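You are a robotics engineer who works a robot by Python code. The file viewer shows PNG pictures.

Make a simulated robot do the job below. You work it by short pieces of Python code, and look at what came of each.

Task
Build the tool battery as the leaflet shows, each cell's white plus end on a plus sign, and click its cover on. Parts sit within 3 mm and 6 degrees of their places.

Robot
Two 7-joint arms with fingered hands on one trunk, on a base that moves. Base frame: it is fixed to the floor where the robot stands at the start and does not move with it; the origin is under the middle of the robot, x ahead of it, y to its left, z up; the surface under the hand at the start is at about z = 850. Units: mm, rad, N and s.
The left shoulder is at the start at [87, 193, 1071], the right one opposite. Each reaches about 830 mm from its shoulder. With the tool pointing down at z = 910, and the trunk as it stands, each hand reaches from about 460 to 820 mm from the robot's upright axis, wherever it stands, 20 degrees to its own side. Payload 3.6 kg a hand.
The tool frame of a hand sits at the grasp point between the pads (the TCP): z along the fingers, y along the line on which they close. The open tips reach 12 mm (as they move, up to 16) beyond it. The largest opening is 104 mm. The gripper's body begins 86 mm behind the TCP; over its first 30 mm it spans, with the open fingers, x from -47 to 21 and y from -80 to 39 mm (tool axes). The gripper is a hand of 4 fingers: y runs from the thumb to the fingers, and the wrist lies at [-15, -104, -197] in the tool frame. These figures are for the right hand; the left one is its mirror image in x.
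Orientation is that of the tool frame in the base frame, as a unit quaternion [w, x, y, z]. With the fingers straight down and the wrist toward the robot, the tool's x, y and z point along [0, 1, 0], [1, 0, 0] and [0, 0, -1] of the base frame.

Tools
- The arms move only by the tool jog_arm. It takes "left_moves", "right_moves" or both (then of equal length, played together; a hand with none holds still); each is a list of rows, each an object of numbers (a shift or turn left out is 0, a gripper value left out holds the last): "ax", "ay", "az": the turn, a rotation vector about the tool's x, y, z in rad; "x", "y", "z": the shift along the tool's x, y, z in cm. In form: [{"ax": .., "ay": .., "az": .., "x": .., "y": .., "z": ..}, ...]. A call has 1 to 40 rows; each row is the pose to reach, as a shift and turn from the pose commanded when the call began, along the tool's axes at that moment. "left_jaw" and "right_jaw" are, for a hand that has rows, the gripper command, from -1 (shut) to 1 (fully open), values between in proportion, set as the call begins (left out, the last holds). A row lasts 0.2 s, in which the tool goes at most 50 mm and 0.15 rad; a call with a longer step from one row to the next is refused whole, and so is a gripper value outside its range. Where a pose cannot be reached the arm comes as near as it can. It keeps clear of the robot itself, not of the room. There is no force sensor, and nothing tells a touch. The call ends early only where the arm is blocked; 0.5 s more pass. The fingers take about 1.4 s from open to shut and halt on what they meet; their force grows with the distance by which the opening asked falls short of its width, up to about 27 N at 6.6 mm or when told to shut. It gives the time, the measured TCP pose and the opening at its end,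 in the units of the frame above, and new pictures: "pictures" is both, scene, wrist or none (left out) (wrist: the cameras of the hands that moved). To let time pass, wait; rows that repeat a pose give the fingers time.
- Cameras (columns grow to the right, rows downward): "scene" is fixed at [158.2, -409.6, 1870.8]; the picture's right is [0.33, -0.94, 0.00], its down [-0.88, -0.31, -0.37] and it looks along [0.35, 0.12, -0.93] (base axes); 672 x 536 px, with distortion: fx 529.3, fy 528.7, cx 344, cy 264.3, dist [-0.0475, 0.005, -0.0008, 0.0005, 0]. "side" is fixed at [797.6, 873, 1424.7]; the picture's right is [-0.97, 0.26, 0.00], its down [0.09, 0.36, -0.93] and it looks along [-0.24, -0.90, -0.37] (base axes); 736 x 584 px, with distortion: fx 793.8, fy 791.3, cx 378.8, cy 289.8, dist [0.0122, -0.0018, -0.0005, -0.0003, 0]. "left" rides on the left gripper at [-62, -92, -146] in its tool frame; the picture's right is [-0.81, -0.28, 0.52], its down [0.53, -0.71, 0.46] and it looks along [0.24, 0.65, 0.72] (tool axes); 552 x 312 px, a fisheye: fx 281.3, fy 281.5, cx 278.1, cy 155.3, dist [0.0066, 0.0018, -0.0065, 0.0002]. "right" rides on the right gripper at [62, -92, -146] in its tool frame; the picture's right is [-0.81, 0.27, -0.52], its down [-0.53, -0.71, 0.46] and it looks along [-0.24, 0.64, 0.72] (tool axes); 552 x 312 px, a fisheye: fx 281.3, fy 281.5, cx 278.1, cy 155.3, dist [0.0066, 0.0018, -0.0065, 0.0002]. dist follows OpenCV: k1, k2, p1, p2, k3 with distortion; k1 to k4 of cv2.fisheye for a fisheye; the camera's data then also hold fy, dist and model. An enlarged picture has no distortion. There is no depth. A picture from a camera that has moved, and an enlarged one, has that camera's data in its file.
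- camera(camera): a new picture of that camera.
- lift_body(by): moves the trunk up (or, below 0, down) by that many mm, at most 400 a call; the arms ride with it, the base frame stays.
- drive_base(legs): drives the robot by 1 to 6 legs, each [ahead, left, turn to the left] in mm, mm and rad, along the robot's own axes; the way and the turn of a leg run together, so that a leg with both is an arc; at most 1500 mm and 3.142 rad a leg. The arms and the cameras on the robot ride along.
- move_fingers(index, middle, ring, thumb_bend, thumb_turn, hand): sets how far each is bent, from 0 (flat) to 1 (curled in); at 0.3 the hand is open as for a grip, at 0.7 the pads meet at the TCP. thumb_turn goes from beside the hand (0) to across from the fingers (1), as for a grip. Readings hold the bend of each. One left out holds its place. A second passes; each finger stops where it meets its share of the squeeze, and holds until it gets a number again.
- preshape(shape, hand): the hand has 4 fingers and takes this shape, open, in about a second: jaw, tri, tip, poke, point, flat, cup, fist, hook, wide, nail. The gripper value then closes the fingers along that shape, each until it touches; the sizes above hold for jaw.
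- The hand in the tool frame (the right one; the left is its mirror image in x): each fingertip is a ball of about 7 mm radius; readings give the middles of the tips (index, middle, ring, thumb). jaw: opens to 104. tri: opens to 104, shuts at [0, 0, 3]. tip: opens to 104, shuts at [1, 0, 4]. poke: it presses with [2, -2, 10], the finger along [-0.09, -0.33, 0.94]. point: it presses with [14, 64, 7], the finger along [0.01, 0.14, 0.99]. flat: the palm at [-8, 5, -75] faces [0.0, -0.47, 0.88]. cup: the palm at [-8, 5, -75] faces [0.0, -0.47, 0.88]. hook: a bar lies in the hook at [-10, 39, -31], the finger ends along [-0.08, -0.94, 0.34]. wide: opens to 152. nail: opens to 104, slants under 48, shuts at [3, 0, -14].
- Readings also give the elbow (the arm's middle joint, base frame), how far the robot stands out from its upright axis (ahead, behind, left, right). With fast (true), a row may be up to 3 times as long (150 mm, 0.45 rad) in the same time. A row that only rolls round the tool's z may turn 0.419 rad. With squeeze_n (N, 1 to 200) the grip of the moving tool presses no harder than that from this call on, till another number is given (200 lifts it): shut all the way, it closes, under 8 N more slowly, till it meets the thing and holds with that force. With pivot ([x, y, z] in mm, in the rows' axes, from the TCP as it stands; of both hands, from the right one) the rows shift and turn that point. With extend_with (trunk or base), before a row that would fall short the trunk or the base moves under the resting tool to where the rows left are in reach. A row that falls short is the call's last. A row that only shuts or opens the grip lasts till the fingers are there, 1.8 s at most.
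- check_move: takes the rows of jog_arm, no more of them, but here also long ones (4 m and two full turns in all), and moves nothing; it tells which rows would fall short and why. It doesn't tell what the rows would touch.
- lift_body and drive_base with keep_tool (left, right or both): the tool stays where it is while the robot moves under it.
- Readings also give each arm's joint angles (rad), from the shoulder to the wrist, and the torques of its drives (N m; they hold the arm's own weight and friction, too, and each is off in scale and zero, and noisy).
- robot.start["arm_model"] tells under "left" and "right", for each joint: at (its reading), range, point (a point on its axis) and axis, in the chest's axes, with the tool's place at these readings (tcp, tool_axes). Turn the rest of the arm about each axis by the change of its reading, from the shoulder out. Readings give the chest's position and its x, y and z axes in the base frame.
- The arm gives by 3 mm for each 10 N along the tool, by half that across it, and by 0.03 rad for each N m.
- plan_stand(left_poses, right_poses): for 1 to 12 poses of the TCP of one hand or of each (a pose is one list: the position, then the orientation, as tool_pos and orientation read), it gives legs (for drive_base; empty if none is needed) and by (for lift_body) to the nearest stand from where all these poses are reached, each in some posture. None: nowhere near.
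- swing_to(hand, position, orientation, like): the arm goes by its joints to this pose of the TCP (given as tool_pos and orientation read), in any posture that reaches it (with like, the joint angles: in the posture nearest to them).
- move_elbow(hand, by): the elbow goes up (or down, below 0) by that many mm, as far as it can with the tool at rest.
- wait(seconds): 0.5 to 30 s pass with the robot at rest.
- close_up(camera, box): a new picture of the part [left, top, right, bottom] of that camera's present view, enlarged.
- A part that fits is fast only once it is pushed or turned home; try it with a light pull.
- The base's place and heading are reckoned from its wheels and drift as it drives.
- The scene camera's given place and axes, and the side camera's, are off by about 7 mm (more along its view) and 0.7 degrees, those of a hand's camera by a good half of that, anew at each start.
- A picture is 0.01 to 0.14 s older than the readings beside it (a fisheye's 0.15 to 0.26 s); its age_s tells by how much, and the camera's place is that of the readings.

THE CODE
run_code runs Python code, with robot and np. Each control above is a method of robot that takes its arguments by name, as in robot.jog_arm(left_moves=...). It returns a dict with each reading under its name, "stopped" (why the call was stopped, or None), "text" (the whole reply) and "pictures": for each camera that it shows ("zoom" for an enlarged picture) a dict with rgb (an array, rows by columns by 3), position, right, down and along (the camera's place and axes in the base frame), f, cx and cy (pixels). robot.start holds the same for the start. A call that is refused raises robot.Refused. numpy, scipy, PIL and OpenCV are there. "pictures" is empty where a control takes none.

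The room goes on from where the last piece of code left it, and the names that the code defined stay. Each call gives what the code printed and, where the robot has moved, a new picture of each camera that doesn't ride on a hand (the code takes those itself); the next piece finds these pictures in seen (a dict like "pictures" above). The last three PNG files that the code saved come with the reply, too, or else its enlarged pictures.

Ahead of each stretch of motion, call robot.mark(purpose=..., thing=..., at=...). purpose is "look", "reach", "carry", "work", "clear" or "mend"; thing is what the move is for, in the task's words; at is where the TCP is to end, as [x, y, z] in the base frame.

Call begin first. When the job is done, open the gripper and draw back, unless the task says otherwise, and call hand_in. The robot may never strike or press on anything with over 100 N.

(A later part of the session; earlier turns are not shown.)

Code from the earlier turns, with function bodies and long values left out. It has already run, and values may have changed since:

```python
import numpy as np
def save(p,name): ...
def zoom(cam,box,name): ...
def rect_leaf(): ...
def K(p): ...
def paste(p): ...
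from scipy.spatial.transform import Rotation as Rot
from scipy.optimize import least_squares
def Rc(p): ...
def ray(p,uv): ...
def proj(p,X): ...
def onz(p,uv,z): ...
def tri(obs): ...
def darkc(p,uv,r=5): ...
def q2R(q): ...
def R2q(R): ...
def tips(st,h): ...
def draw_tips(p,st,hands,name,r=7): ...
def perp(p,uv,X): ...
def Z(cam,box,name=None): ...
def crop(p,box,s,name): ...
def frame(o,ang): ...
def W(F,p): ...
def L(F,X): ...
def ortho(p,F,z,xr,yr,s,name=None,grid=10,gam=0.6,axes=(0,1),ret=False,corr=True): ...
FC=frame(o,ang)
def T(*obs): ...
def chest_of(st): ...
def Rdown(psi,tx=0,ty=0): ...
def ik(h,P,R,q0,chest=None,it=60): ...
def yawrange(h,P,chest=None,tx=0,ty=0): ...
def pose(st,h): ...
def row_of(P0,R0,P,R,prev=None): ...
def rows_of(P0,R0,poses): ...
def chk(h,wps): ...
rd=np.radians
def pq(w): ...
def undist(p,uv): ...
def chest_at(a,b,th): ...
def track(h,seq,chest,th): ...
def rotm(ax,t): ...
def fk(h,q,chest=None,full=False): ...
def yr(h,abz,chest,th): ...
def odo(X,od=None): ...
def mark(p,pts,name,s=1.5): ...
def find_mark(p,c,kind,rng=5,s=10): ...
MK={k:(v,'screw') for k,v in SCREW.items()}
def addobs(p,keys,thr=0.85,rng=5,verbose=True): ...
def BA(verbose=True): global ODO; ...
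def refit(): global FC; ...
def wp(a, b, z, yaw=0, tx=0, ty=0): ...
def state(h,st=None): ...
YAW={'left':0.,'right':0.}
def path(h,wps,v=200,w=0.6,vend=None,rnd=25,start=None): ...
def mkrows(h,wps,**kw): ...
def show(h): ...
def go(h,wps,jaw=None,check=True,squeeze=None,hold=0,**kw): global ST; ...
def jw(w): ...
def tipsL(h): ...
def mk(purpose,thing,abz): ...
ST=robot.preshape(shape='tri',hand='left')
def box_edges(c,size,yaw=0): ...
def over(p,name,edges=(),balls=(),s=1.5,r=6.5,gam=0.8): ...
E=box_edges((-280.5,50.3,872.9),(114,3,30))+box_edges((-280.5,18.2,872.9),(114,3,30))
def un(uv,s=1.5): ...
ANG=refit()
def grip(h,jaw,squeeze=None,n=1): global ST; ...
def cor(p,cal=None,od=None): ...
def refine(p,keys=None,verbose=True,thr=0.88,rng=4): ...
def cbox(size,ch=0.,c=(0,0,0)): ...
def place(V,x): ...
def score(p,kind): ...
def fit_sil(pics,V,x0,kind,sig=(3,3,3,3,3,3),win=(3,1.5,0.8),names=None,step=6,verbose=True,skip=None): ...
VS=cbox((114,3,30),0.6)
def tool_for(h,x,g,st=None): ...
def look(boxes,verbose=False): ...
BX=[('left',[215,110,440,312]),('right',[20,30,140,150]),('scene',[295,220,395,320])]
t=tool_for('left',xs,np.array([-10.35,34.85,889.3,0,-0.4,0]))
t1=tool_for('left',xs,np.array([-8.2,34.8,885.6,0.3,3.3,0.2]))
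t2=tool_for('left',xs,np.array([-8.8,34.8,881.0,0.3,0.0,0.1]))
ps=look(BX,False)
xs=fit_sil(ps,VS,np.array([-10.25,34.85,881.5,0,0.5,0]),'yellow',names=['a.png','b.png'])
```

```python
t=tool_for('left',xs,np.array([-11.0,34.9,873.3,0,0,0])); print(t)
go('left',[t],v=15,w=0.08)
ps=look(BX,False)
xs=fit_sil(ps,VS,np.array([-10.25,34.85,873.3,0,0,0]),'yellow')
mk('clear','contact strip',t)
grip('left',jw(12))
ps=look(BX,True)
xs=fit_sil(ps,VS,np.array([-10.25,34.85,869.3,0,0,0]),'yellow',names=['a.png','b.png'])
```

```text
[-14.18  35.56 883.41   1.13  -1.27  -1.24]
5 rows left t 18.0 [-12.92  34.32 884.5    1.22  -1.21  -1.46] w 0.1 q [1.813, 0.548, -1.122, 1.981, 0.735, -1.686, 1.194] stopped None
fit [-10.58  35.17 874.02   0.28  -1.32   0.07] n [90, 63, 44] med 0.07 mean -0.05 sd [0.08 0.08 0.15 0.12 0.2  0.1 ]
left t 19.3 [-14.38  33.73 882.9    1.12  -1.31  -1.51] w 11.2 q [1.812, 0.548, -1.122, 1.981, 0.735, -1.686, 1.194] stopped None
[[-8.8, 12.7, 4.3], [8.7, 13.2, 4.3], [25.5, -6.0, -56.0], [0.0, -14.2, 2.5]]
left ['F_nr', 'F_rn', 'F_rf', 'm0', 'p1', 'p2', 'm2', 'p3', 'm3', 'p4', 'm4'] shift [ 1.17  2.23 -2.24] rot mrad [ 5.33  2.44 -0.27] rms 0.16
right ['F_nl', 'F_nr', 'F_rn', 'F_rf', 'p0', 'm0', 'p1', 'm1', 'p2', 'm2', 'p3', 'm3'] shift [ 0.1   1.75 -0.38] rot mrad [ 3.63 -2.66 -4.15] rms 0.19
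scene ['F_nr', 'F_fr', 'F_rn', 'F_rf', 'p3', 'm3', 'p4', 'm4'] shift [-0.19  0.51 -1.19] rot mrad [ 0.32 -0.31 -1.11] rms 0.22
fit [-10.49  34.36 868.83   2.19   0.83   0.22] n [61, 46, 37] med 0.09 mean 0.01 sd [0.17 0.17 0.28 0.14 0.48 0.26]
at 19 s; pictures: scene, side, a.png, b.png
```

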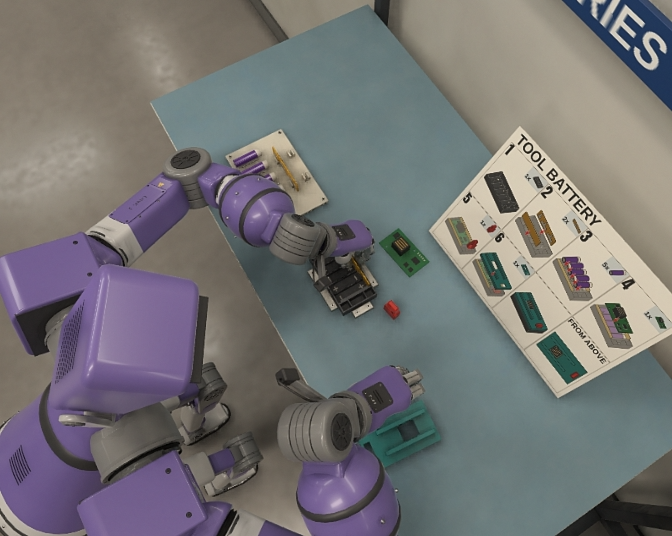

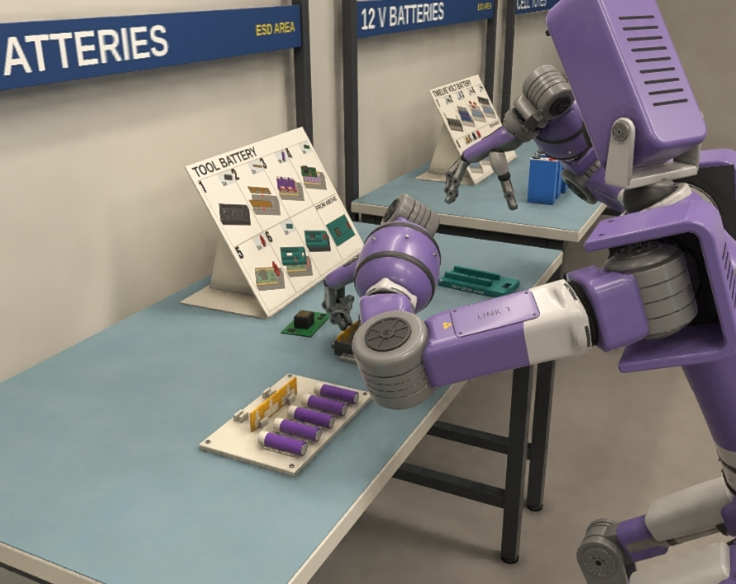

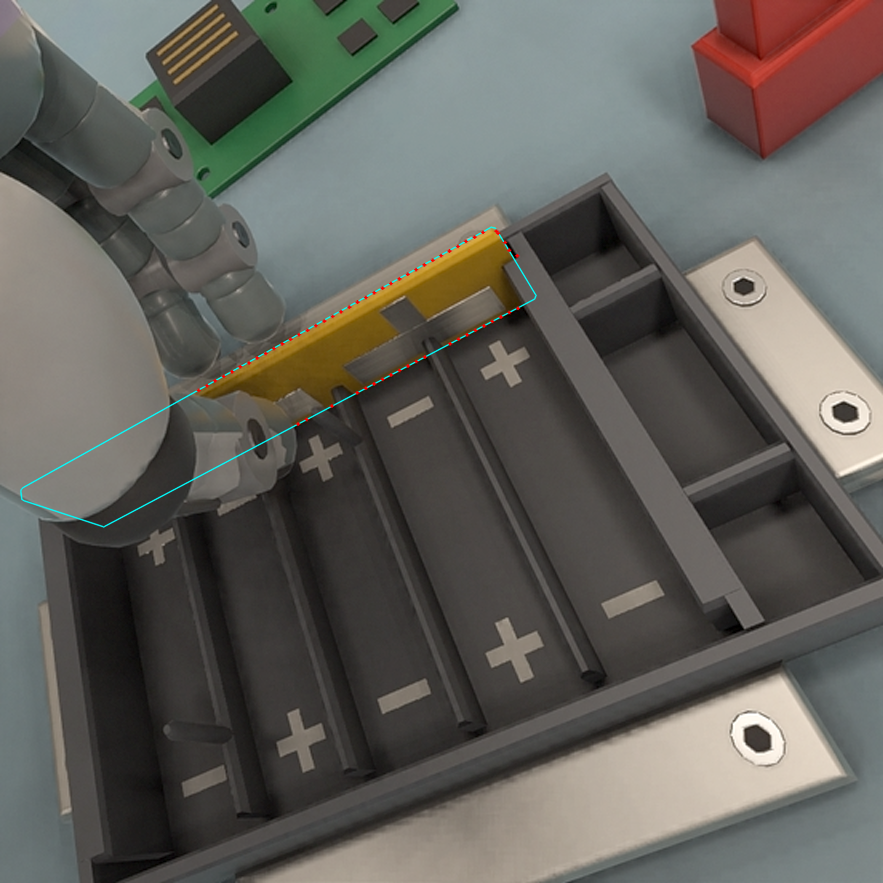

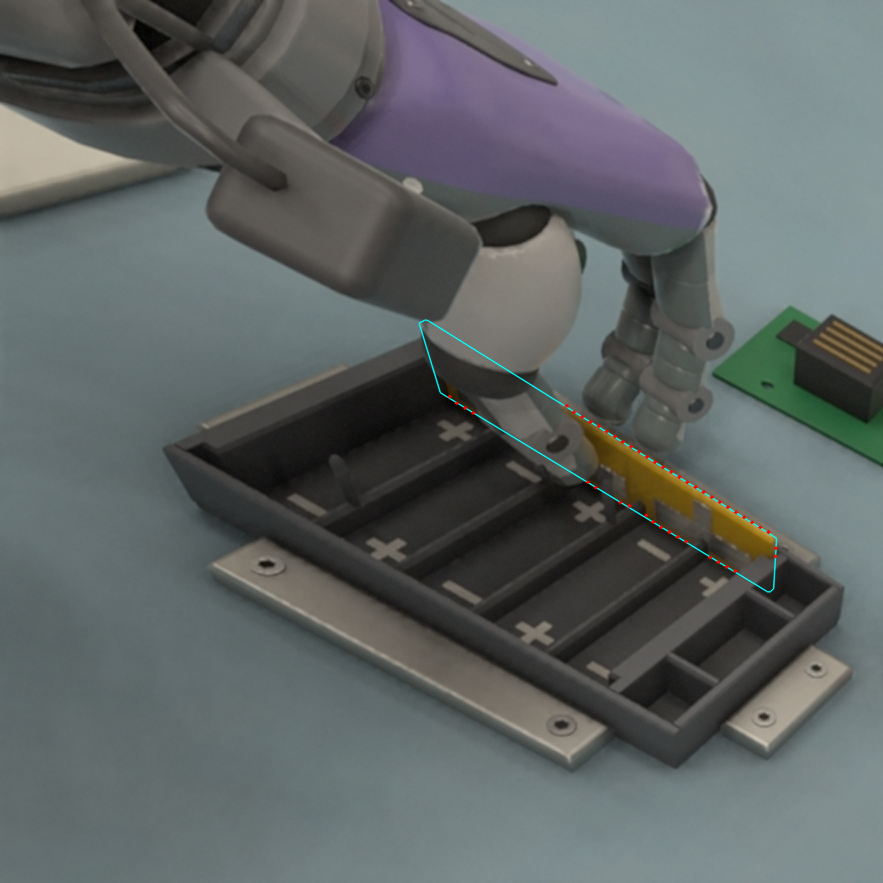

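```python
CMD={h:pose(ST,h) for h in('left','right')}
state0=state
def tostate(h,P,R):
    Rl=FC[1].T@R; yaw=np.degrees(np.arctan2(Rl[1,1],Rl[0,1]))-90; yaw=(yaw-YAW[h]+180)%360-180+YAW[h]
    rv=np.degrees(Rot.from_matrix(Rdown(rd(ANG+90+yaw)).T@R).as_rotvec()); return np.array(list(L(FC,P))+[yaw,rv[0],rv[1]])
def state(h,st=None): return tostate(h,*CMD[h])
def meas(h): return tostate(h,*pose(ST,h))
def blend(h,g):
    P,R=CMD[h]; Pm,Rm=pose(ST,h); CMD[h]=(P+g*(Pm-P),Rot.from_rotvec(g*Rot.from_matrix(Rm@R.T).as_rotvec()).as_matrix()@R)
def show(h):
    print(h,'t',ST['time'],'cmd',state(h),'meas',meas(h),'w',ST[h+'_grip_width'],'q',ST[h+'_joint angles'],'stopped',ST['stopped'])
def go(h,wps,jaw=None,check=True,squeeze=None,hold=0,g=0.3,**kw):
    global ST
    rows,Q=mkrows(h,wps,**kw); rows+= [rows[-1]]*hold
    if check:
        c=robot.check_move(**{h+'_moves':rows})
        if not c['text'].startswith('every row'): print('NOT MOVED:',c['text']); return False
    a={h+'_moves':rows}
    if jaw is not None: a[h+'_jaw']=float(jaw)
    if squeeze is not None: a['squeeze_n']=squeeze
    ST=robot.jog_arm(**a); YAW[h]=Q[-1][3]; CMD[h]=wp(*Q[-1]); print(len(rows),'rows',end=' '); show(h)
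    if ST['stopped'] or 'short' in ST['text']: print(ST['text']); blend(h,1); return False
    blend(h,g); return True
CMD['left']=wp(-13.7,34.3,883.6,1.15,-1.26,-1.4)
CASE=np.zeros(3)
def refine(p,keys=None,verbose=True,thr=0.88,rng=4):
    p.pop('fix',None); q=cor(p); keys=keys or list(MK); X=[];U=[];used=[]
    for k in keys:
        c,kind=MK[k]; Xw=W(FC,c)
        if (Xw-q['position'])@q['along']<20: continue
        uv0=proj(q,Xw); h,w=p['rgb'].shape[:2]
        if not(12<uv0[0]<w-12 and 12<uv0[1]<h-12): continue
        uv,sc,qq=find_mark(p,c,kind,rng)
        if sc>thr: X.append(c);U.append(uv);used.append(k)
    if not X: print('no marks',p['cam']); return None
    X=np.array(X);U=np.array(U); R0=Rc(q); pos0=q['position']; inc=np.array([k[0] in 'pm' for k in used])
    piv=W(FC,X.mean(0))
    def cam(x):
        D=Rot.from_rotvec(x[3:6]*1e-3).as_matrix(); R=D@R0; r=dict(q); r['position']=piv+D@(pos0-piv)+x[:3]; r['right'],r['down'],r['along']=R.T; return r
    hand=p['cam'] in('left','right')
    def f(x):
        r=cam(x); Y=X.copy(); Y[inc]=X[inc]@rotm((0,0,1),rd(x[8])).T+[x[6],x[7],0]; Y=W(FC,Y)
        e=(proj(r,Y)-U)*((Y-r['position'])@r['along'])[:,None]/r['f']
        return np.concatenate([e.ravel()/0.1,x[:3]/(1.2 if hand else .4),x[3:6]/(3 if hand else .5),(x[6:]-CASE)/[.7,.7,.5]])
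    s=least_squares(f,np.zeros(9),loss='soft_l1',f_scale=2); r=cam(s.x)
    p['fix']={k:r[k] for k in('position','right','down','along')}; p['case']=s.x[6:] if inc.sum()>=2 and (~inc).sum()>=2 else None
    D=Rot.from_rotvec(s.x[3:6]*1e-3).as_matrix(); p['T']=(D,piv-D@piv+s.x[:3])
    if verbose: print(p['cam'],len(used),'marks shift',s.x[:3]@FC[1],'rot',s.x[3:6]@FC[1],'case',p['case'],'rms %.2f'%(0.1*np.sqrt(np.mean(s.fun[:-9]**2))))
    return p['T']
for p in ps: refine(p)
mk('reach','second contact strip',(-283,18.8,887.5))
go('left',[(-13.7,34.3,925,0.5,-0.5,-0.5),(-283,18.9,925),(-283,18.9,887.5)],jaw=jw(14),rnd=22)
l5=Z('left',[215,130,450,312]); refine(l5); sd5=Z('side',[195,335,320,435]); refine(sd5)
B=tips(ST,'left')[[0,1,3]]; print(tipsL('left'))
over(sd5,'b.png',E[12:],B)
s5=Z('scene',[295,225,395,325]); refine(s5); r5=Z('right',[20,30,140,150]); refine(r5)
print(fit_sil([s5,r5],VS,np.array([-10.25,34.85,869.3,0,0,0]),'yellow',names=['a.png','c.png']))
```

```text
left 11 marks shift [ 0.91  1.75 -1.84] rot [0.38 0.53 1.65] case [-0.41 -0.5  -0.06] rms 0.05
right 12 marks shift [ 0.    1.35 -0.18] rot [-0.15 -0.32 -0.  ] case [-0.33 -0.44 -0.01] rms 0.06
scene 8 marks shift [-0.1   0.07 -0.1 ] rot [-0.05 -0.01 -0.1 ] case [-0.42 -0.45 -0.11] rms 0.04
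12 rows left t 22.0 cmd [-283.    18.9  887.5    0.     0.     0. ] meas [-283.65   17.36  887.2    -0.28   -0.21   -0.1 ] w 12.3 q [1.639, 1.285, -0.904, 1.97, 1.119, -1.234, 0.642] stopped None
left 1 marks shift [0.17 2.35 1.81] rot [ 0. -0.  0.] case None rms 0.01
no marks side
[[-274.17   31.73  882.47]
 [-292.27   32.11  883.04]
 [-309.27   11.28  943.14]
 [-283.61    2.46  884.85]]
scene 17 marks shift [-0.11  0.11 -0.4 ] rot [ 0.01 -0.22  0.02] case [-0.35 -0.46 -0.07] rms 0.05
right 13 marks shift [ 0.05  1.22 -0.12] rot [ 0.45 -0.24  0.36] case [-0.38 -0.45  0.01] rms 0.05
fit [-10.52  34.2  868.66   1.78  -0.24  -0.15] n [69, 77] med 0.07 mean -0.11 sd [0.26 0.08 0.13 0.17 0.23 0.11]
[-10.52  34.2  868.66   1.78  -0.24  -0.15]
at 22 s; pictures: scene, side, b.png, a.png, c.png
```

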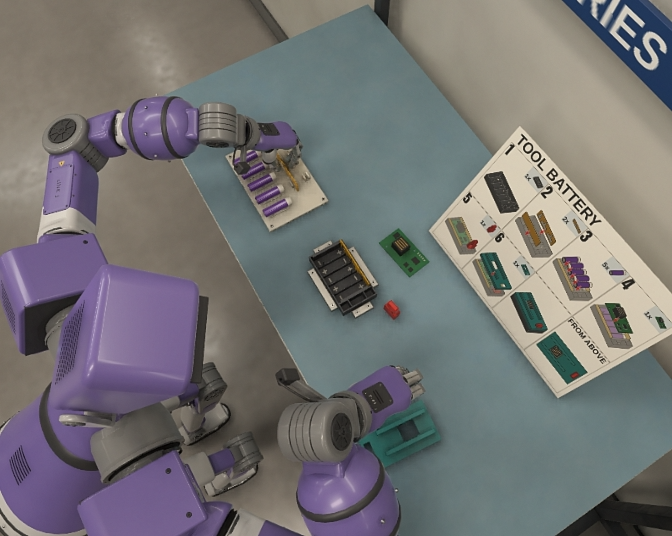

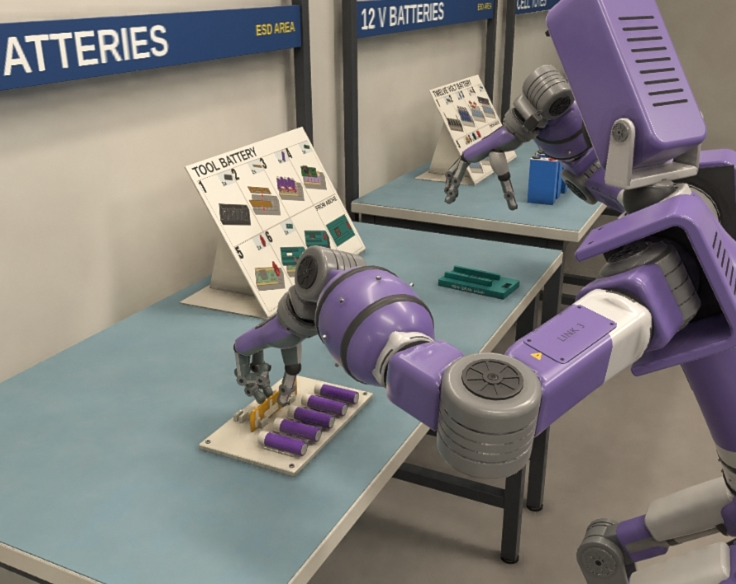

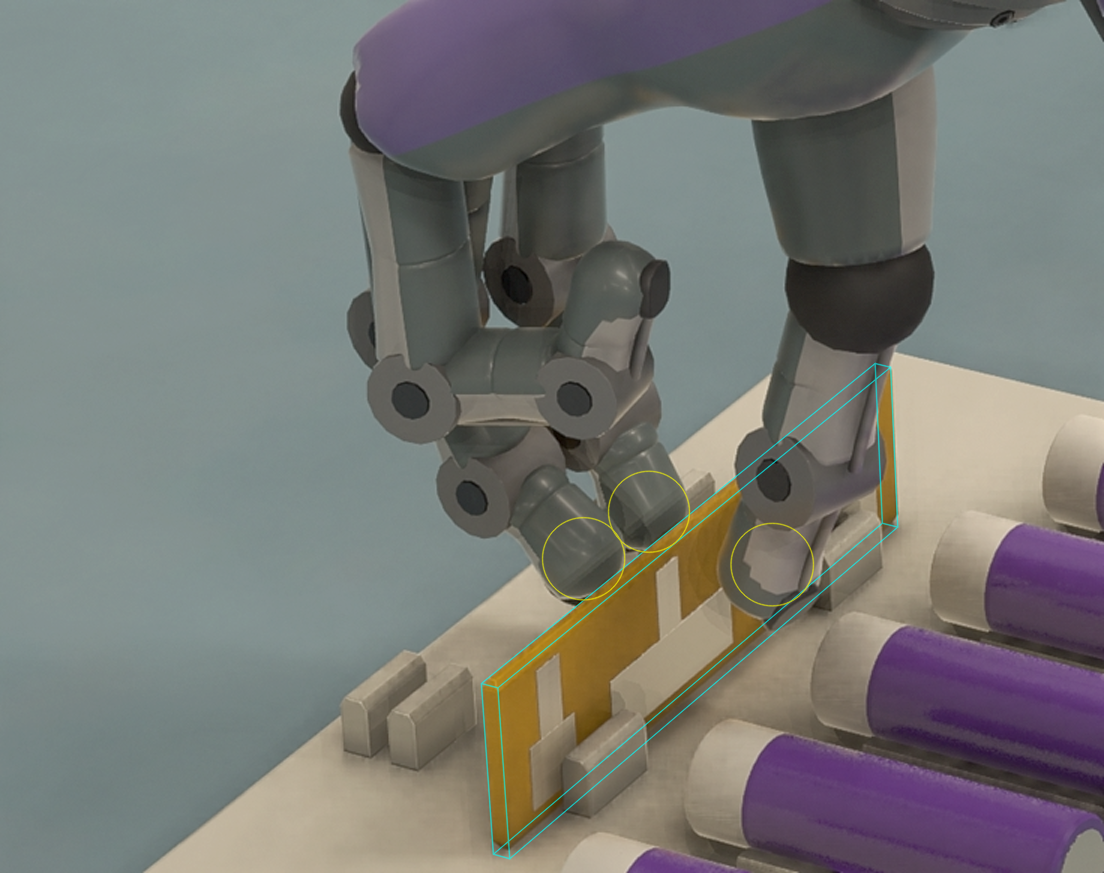

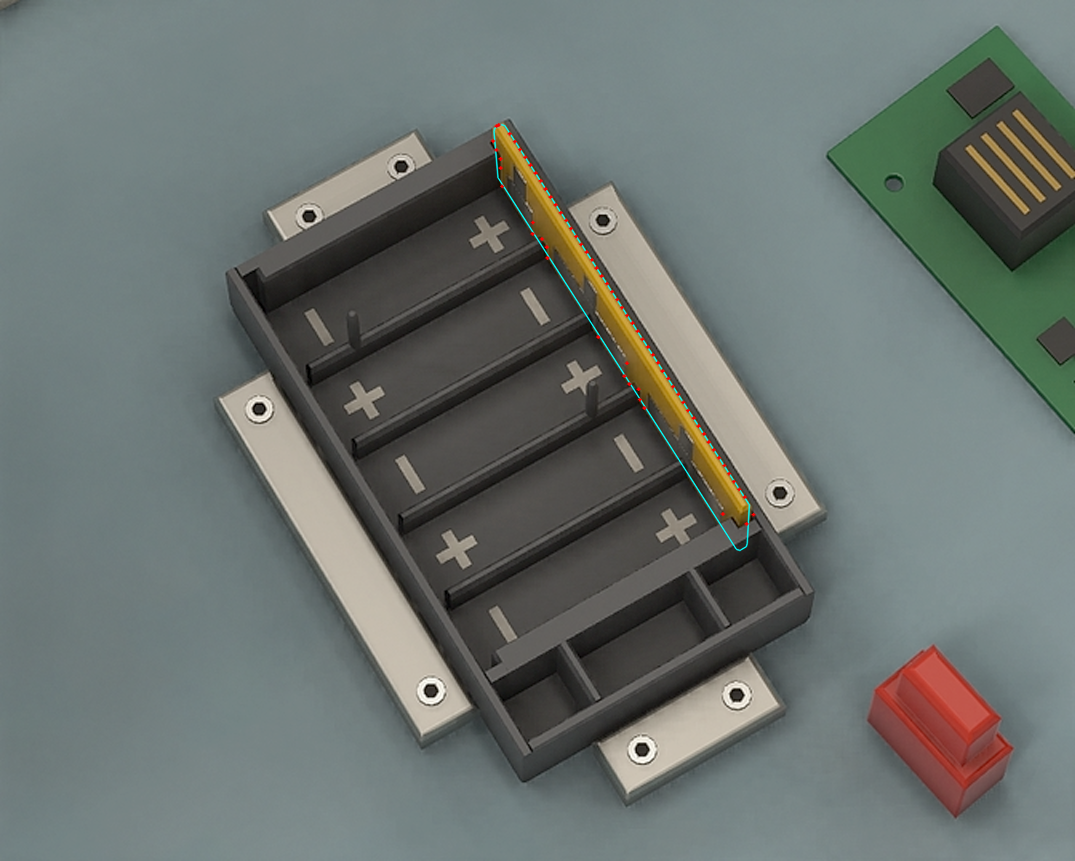

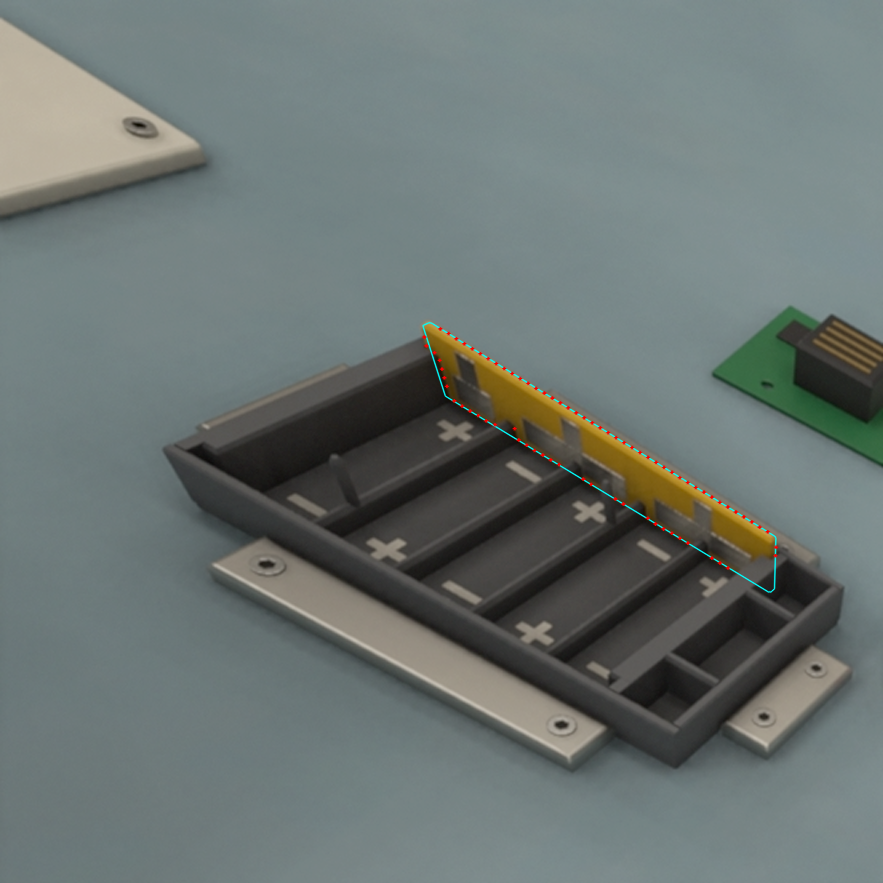

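```python
CASE=np.array([-0.37,-0.45,-0.04])
s=state('left'); s[2]-=1.5
go('left',[s],jaw=-1,squeeze=12,hold=4,v=20); print(ST['left_fingertips'],ST['left_grip_width'])
mk('carry','second contact strip',(-7.8,-35.3,886))
s=state('left')
go('left',[(s[0],s[1],935,0),(-7.8,-35.3,935,-180),(-7.8,-35.3,908,-180)],v=200,w=0.7,rnd=22)
pl=robot.camera(camera='left')['pictures']['left']; save(pl,'a.png')
ps=look(BX,True)
save(ps[1],'b.png');save(ps[2],'c.png')
```

```text
6 rows left t 24.0 cmd [-283.19   18.44  885.91   -0.08   -0.06   -0.03] meas [-282.33   19.52  887.2    -0.17   -0.36   -0.04] w 0.0 q [1.637, 1.281, -0.906, 1.969, 1.115, -1.234, 0.644] stopped None
[[-9.2, 6.3, 5.0], [7.9, 6.1, 2.8], [25.4, -5.3, -64.5], [0.1, -6.6, 3.2]] 0.0
28 rows left t 30.1 cmd [  -7.8  -35.3  908.  -180.     0.     0. ] meas [  -7.84  -35.7   909.2  -179.92   -0.1    -0.05] w 0.0 q [2.32, 0.265, -1.709, 1.197, 2.276, -1.918, -2.147] stopped None
left 10 marks shift [-0.52 -3.13 -1.68] rot [-0.21  1.29 -0.35] case [-0.43 -0.26 -0.06] rms 0.05
right 7 marks shift [0.08 1.36 0.16] rot [-1.22 -2.08 -0.23] case [-0.2  -0.56  0.03] rms 0.04
scene 5 marks shift [-0.1   0.04 -0.02] rot [-0.02 -0.02 -0.05] case [-0.4  -0.46 -0.01] rms 0.05
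at 30 s; pictures: scene, side, a.png, b.png, c.png
```

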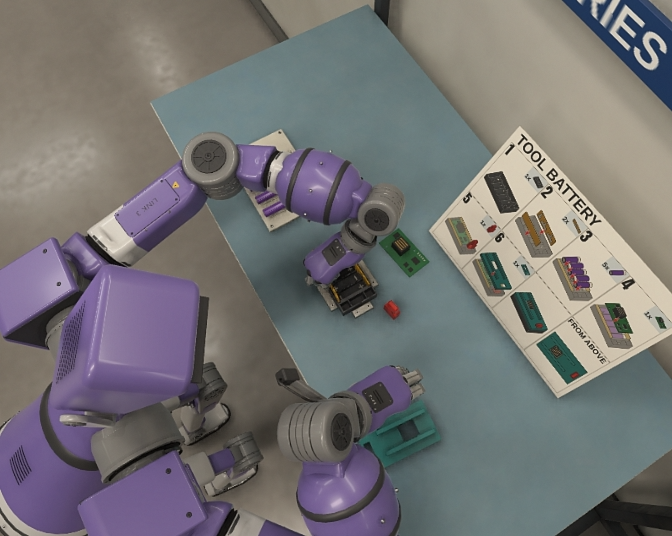

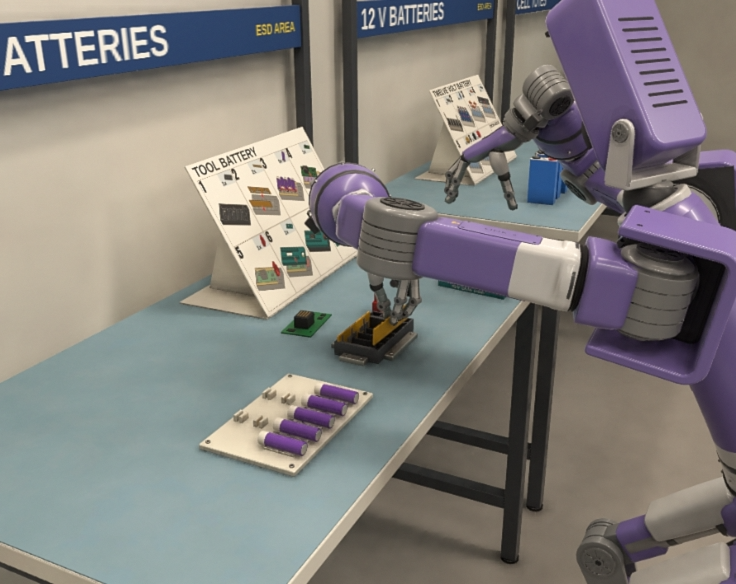

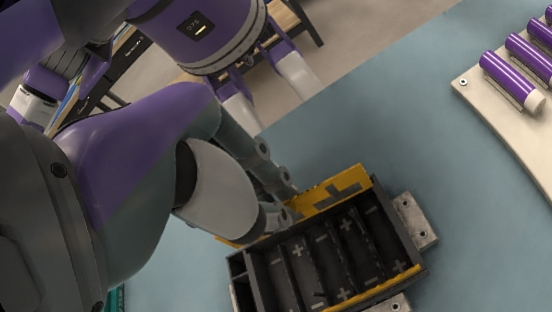

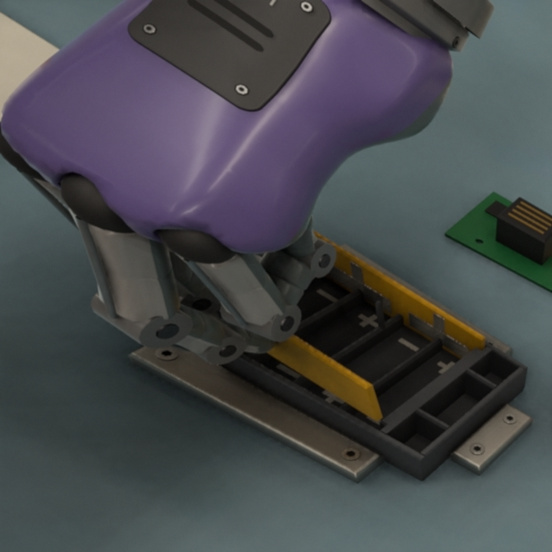

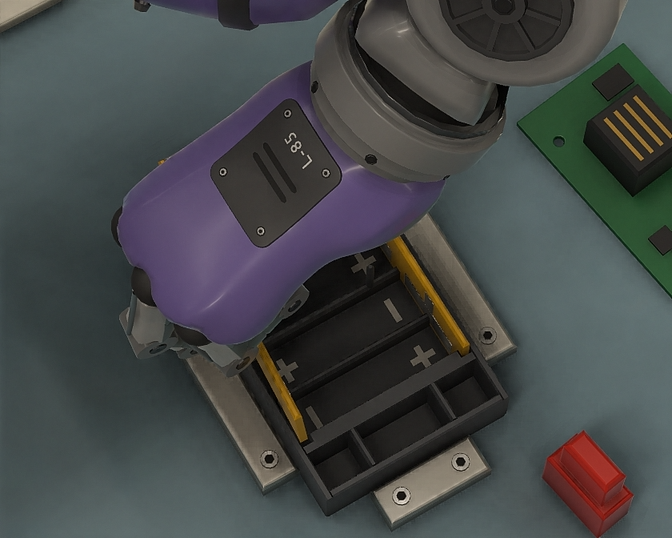

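```python
sd=Z('side',[315,275,437,372]); refine(sd,thr=0.78)
xs=fit_sil(ps+[sd],VS,np.array([-10.6,-35.3,896.5,0,0,0]),'yellow',win=(4,2,1,0.6),names=['a.png','x.png','y.png','b.png'])
def corners(xs): print('bottom corners',L(FC,place(np.array([[-57,0,-15],[57,0,-15]]),xs)).tolist())
corners(xs)
```

```text
side 4 marks shift [-0.09 -0.06 -0.05] rot [-0.05 -0.09 -0.05] case None rms 0.03
fit [ -9.93 -33.91 895.89   4.33  -1.91  -4.04] n [86, 42, 37, 85] med 0.13 mean -0.11 sd [0.07 0.03 0.06 0.13 0.09 0.04]
bottom corners [[-66.2153964405174, -28.70484058658097, 879.1950729077439], [47.43766768929495, -36.877245567067035, 882.6868934557796]]
at 30 s; pictures: x.png, y.png, b.png
```

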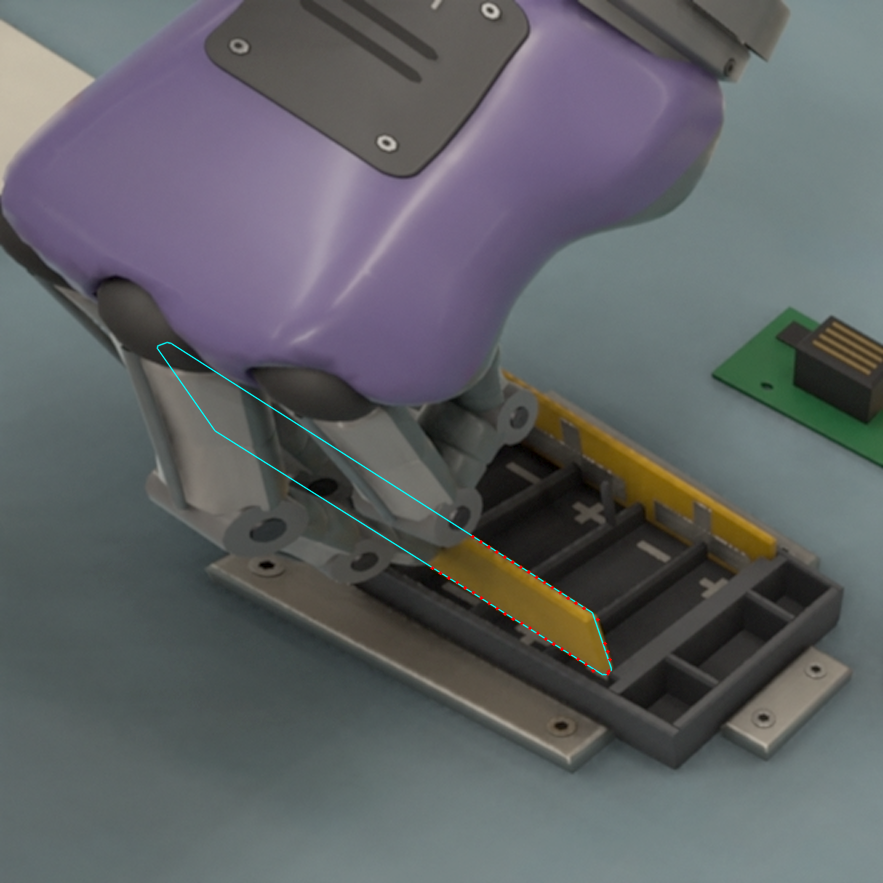

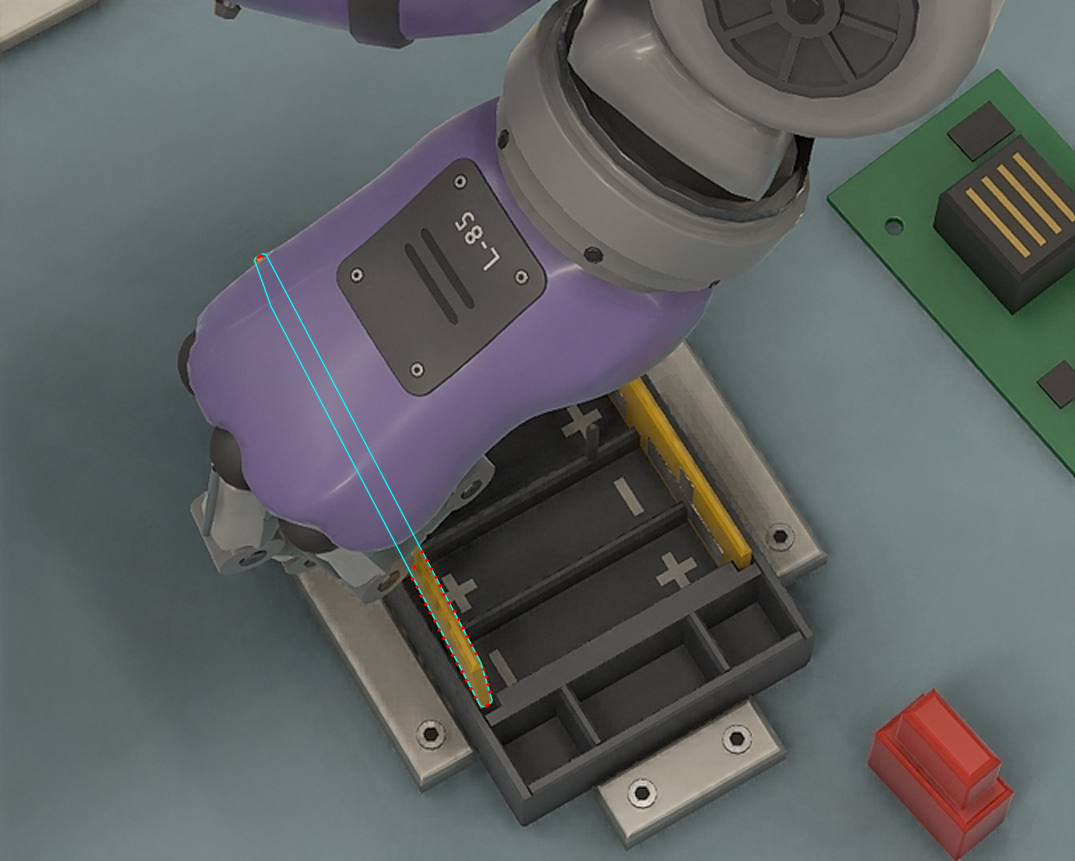

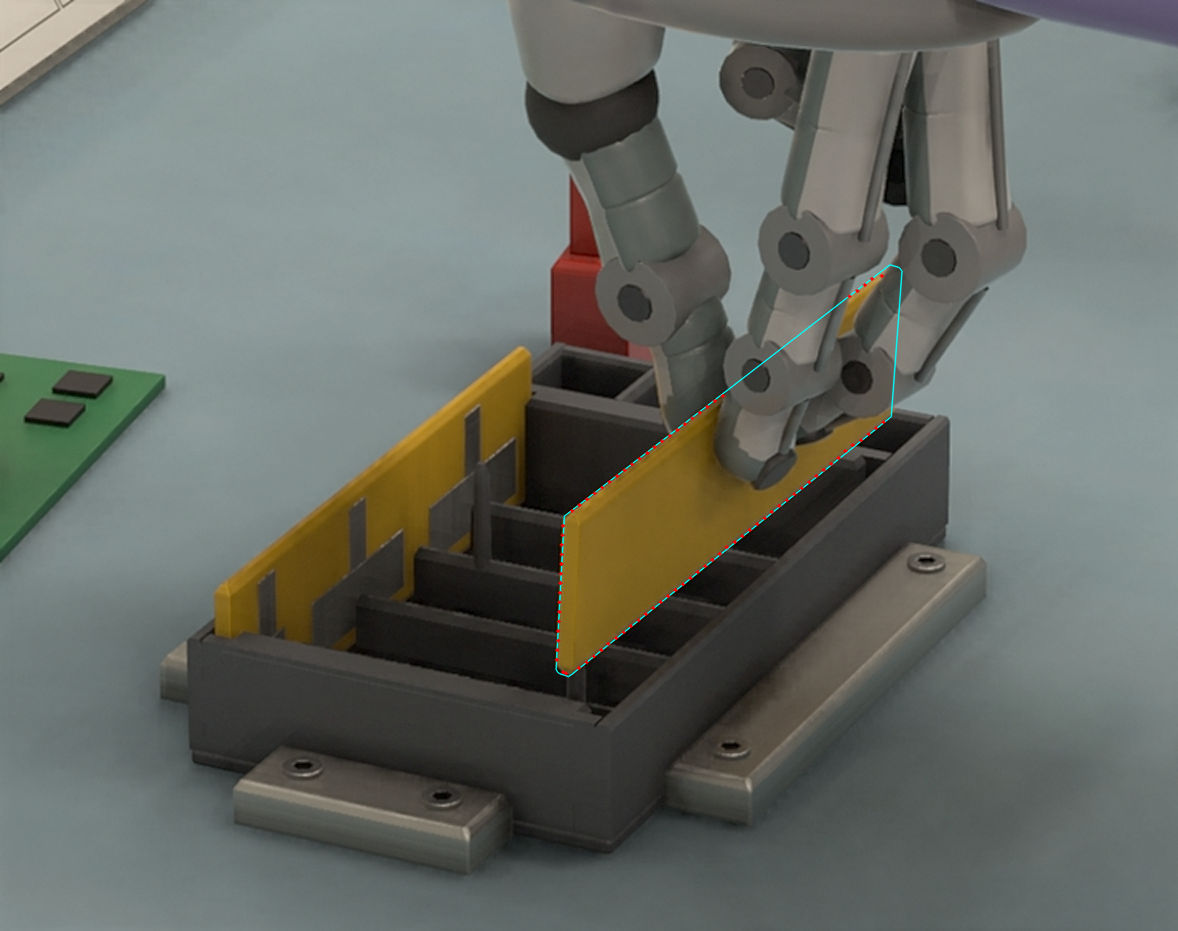

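```python
print(ST['left_fingertips'],ST['left_bend']); print(tipsL('left'))
save(ps[0],'a.png')
print(L(FC,place(np.array([[-11,0,15],[6,0,15]]),xs)))
```

```text
[[-8.9, 5.8, 4.9], [8.7, 6.7, 3.6], [24.6, -4.4, -64.8], [0.1, -6.6, 3.2]] [0.68, 0.7, 1.0, 0.7, 1.0]
[[-16.73 -41.52 904.32]
 [  0.87 -42.39 905.6 ]
 [ 16.81 -31.15 973.97]
 [ -7.75 -29.11 905.99]]
[[-21.43 -34.23 910.5 ]
 [ -4.49 -35.45 911.02]]
at 30 s; pictures: a.png
```

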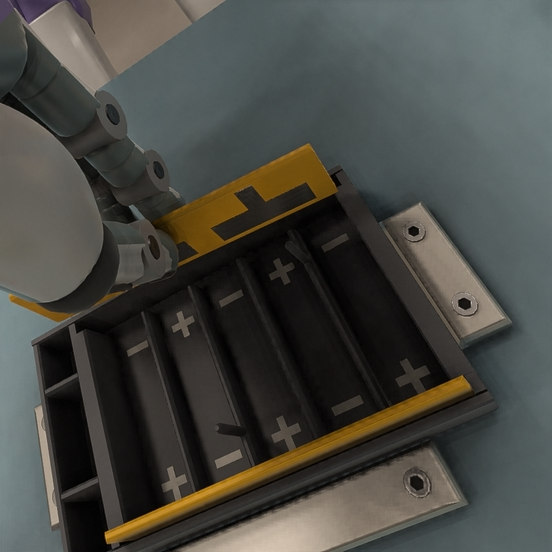

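```python
t=tool_for('left',xs,np.array([-10.2,-35.3,893.8,0,-3,0])); print(t)
go('left',[t],v=40,w=0.15)
BX4=BX+[('side',[315,275,437,372])]
def look(boxes,verbose=False):
    out=[]
    for c,b in boxes:
        p=Z(c,b); refine(p,verbose=verbose,thr=0.78 if c=='side' else 0.88); out.append(p)
    return out
ps=look(BX4)
xs=fit_sil(ps,VS,np.array([-10.2,-35.3,893.8,0,-3,0]),'yellow',win=(3,1.5,0.6),names=['a.png']); corners(xs)
```

```text
[  -8.25  -35.7   906.38 -176.08   -4.5     0.92]
7 rows left t 32.0 cmd [  -8.25  -35.7   906.38 -176.12   -4.5     0.92] meas [  -7.91  -33.14  904.6  -176.1    -4.36    0.75] w 0.0 q [2.286, 0.258, -1.696, 1.119, 2.32, -1.948, -2.129] stopped None
fit [ -9.99 -34.15 893.     0.6   -2.77  -0.1 ] n [87, 48, 36, 83] med 0.15 mean -0.11 sd [0.08 0.04 0.07 0.17 0.11 0.06]
bottom corners [[-66.19773185496233, -33.87869375255566, 875.270764796936], [47.669260702058494, -34.10369370809765, 880.7714357595893]]
at 32 s; pictures: scene, side, a.png
```

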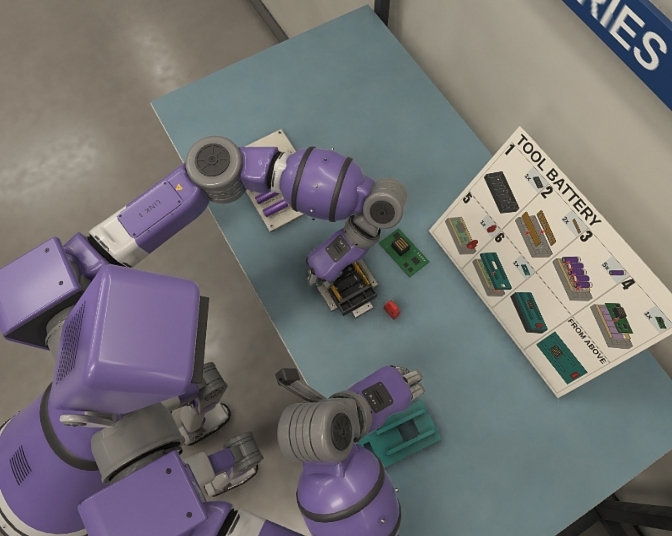

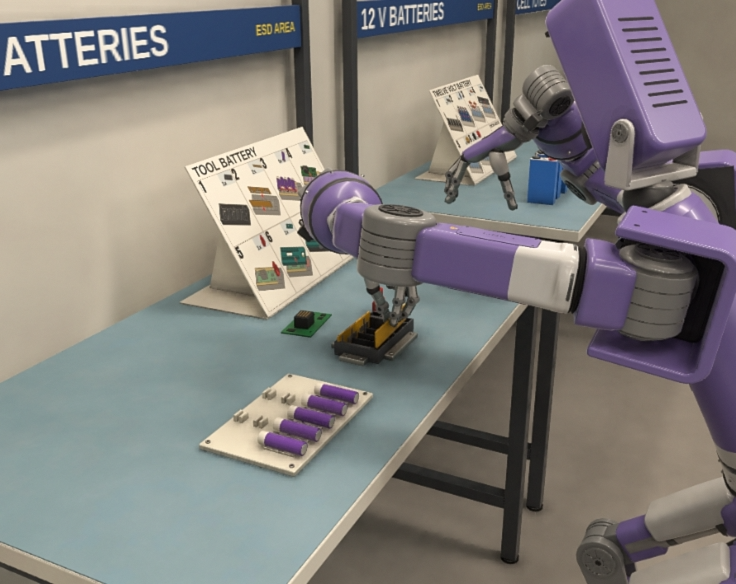

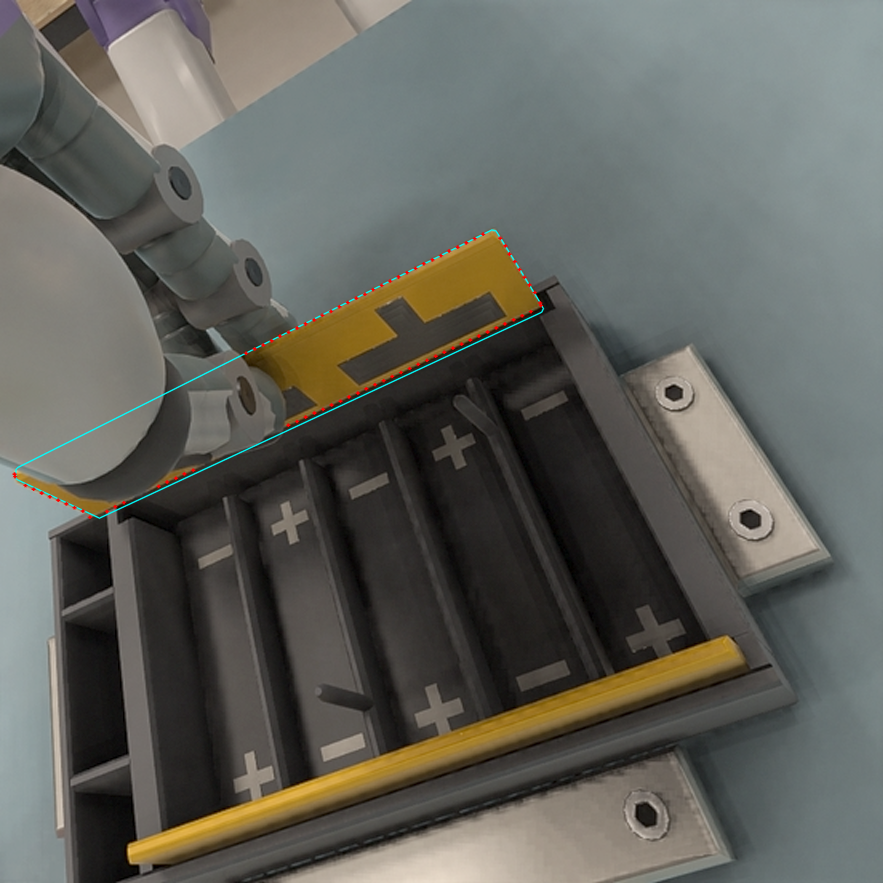

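```python
t1=tool_for('left',xs,np.array([-10.0,-35.3,892.7,0.3,-2.9,0])); t2=tool_for('left',xs,np.array([-10.2,-35.3,888.8,0.3,-2.9,0])); t3=tool_for('left',xs,np.array([-12.2,-35.3,888.5,0.3,-2.7,0]))
go('left',[t1,t2,t3],v=10,w=0.1,rnd=0.8,g=0.1)
ps=look(BX4)
xs=fit_sil(ps,VS,np.array([-11.6,-35.3,888.5,0.3,-2.7,0]),'yellow',win=(3,1.5,0.6),names=['a.png']); corners(xs); print([p.get('case') for p in ps])
```

```text
6 rows left t 33.3 cmd [ -10.35  -36.01  901.35 -176.08   -4.76    0.78] meas [ -10.5   -34.42  901.9  -176.07   -4.93    1.11] w 0.0 q [2.272, 0.262, -1.695, 1.115, 2.316, -1.951, -2.136] stopped None
fit [-11.77 -34.83 889.21  -2.38  -2.47  -0.32] n [87, 52, 36, 81] med 0.19 mean -0.27 sd [0.07 0.04 0.07 0.19 0.12 0.06]
bottom corners [[-68.07376069840046, -35.18887737547544, 871.7721869899755], [45.81845754940812, -35.73129156097123, 876.6984847321875]]
[array([-0.52, -0.25, -0.04]), array([-0.34, -0.47, -0.19]), array([-0.44, -0.47, -0.  ]), None]
at 33 s; pictures: scene, side, a.png
```

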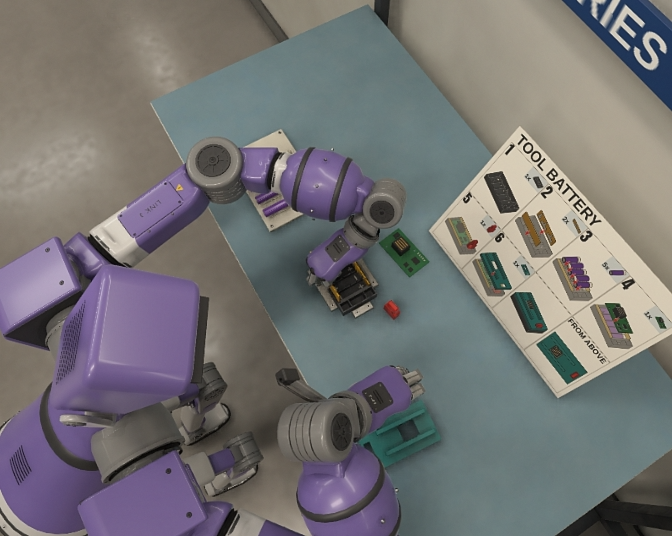

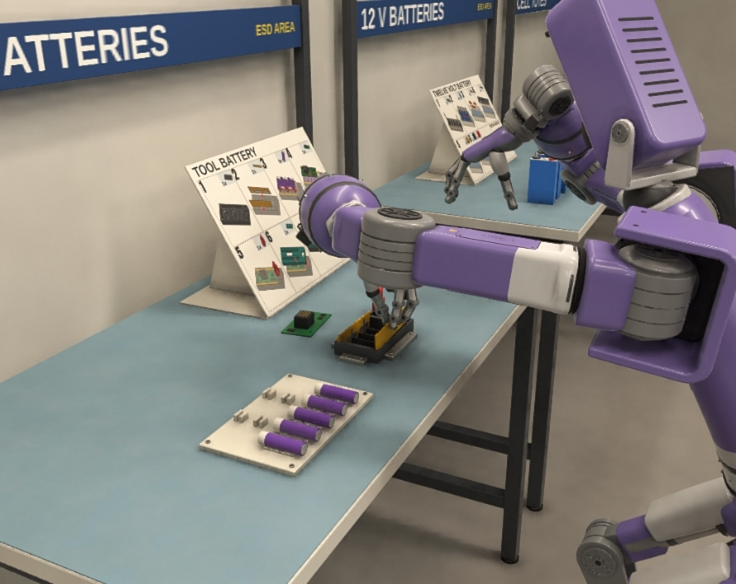

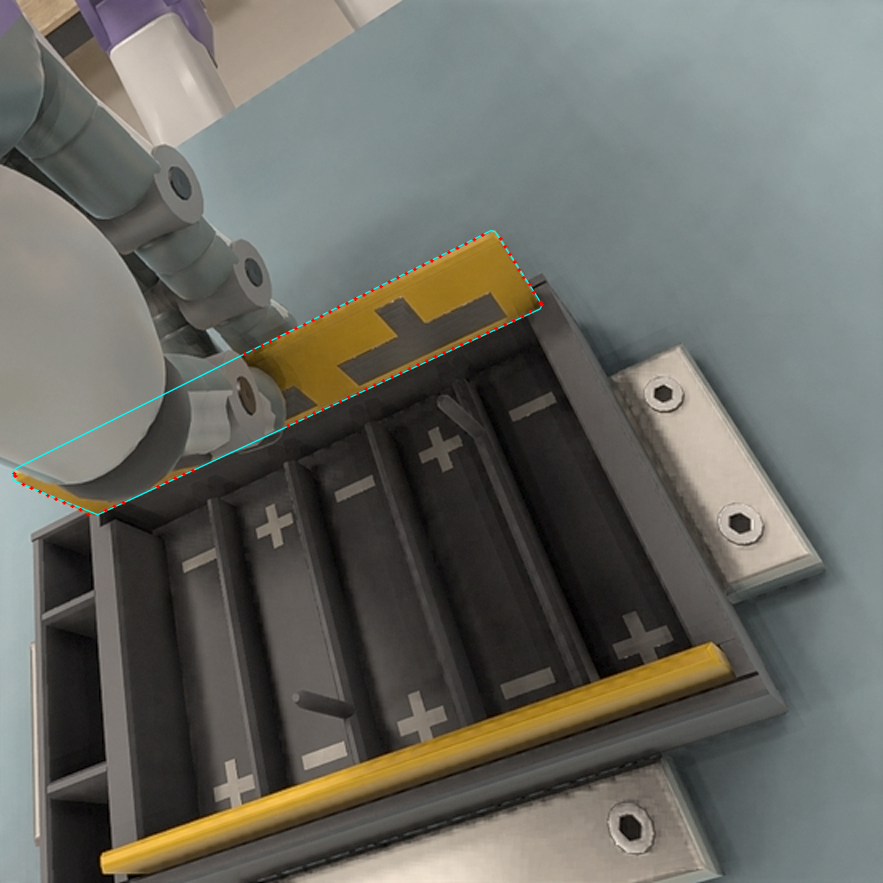

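```python
xs[3]=-0.5
t1=tool_for('left',xs,np.array([-11.5,-34.9,884.5,-0.3,-0.5,-0.1])); t2=tool_for('left',xs,np.array([-10.8,-35.0,872.5,0,0,0]))
go('left',[t1,t2],v=15,w=0.1,rnd=1,g=0.1)
ps=look(BX4)
xs=fit_sil(ps,VS,np.array([-10.8,-35.1,872.8,0,0,0]),'yellow',win=(3,1.5,0.6),names=['a.png','x.png','y.png','b.png']); corners(xs); print([p.get('case') for p in ps])
```

```text
9 rows left t 35.4 cmd [  -8.86  -36.12  884.61 -175.54   -4.1    -1.62] meas [  -8.58  -35.28  883.8  -175.45   -4.19   -1.63] w 0.0 q [2.251, 0.244, -1.71, 1.122, 2.279, -1.929, -2.107] stopped None
fit [-11.07 -36.15 871.92  -0.02   0.48  -0.02] n [74, 23, 22, 25] med 0.08 mean 0.03 sd [0.14 0.04 0.08 0.17 0.12 0.06]
bottom corners [[-68.19726885956764, -36.13706756691734, 857.3991573403459], [45.79878135949305, -36.17758203785147, 856.4510576456762]]
[array([-0.55, -0.26, -0.09]), array([-0.48, -0.5 , -0.15]), array([-0.44, -0.43, -0.17]), None]
at 35 s; pictures: scene, side, x.png, y.png, b.png
```

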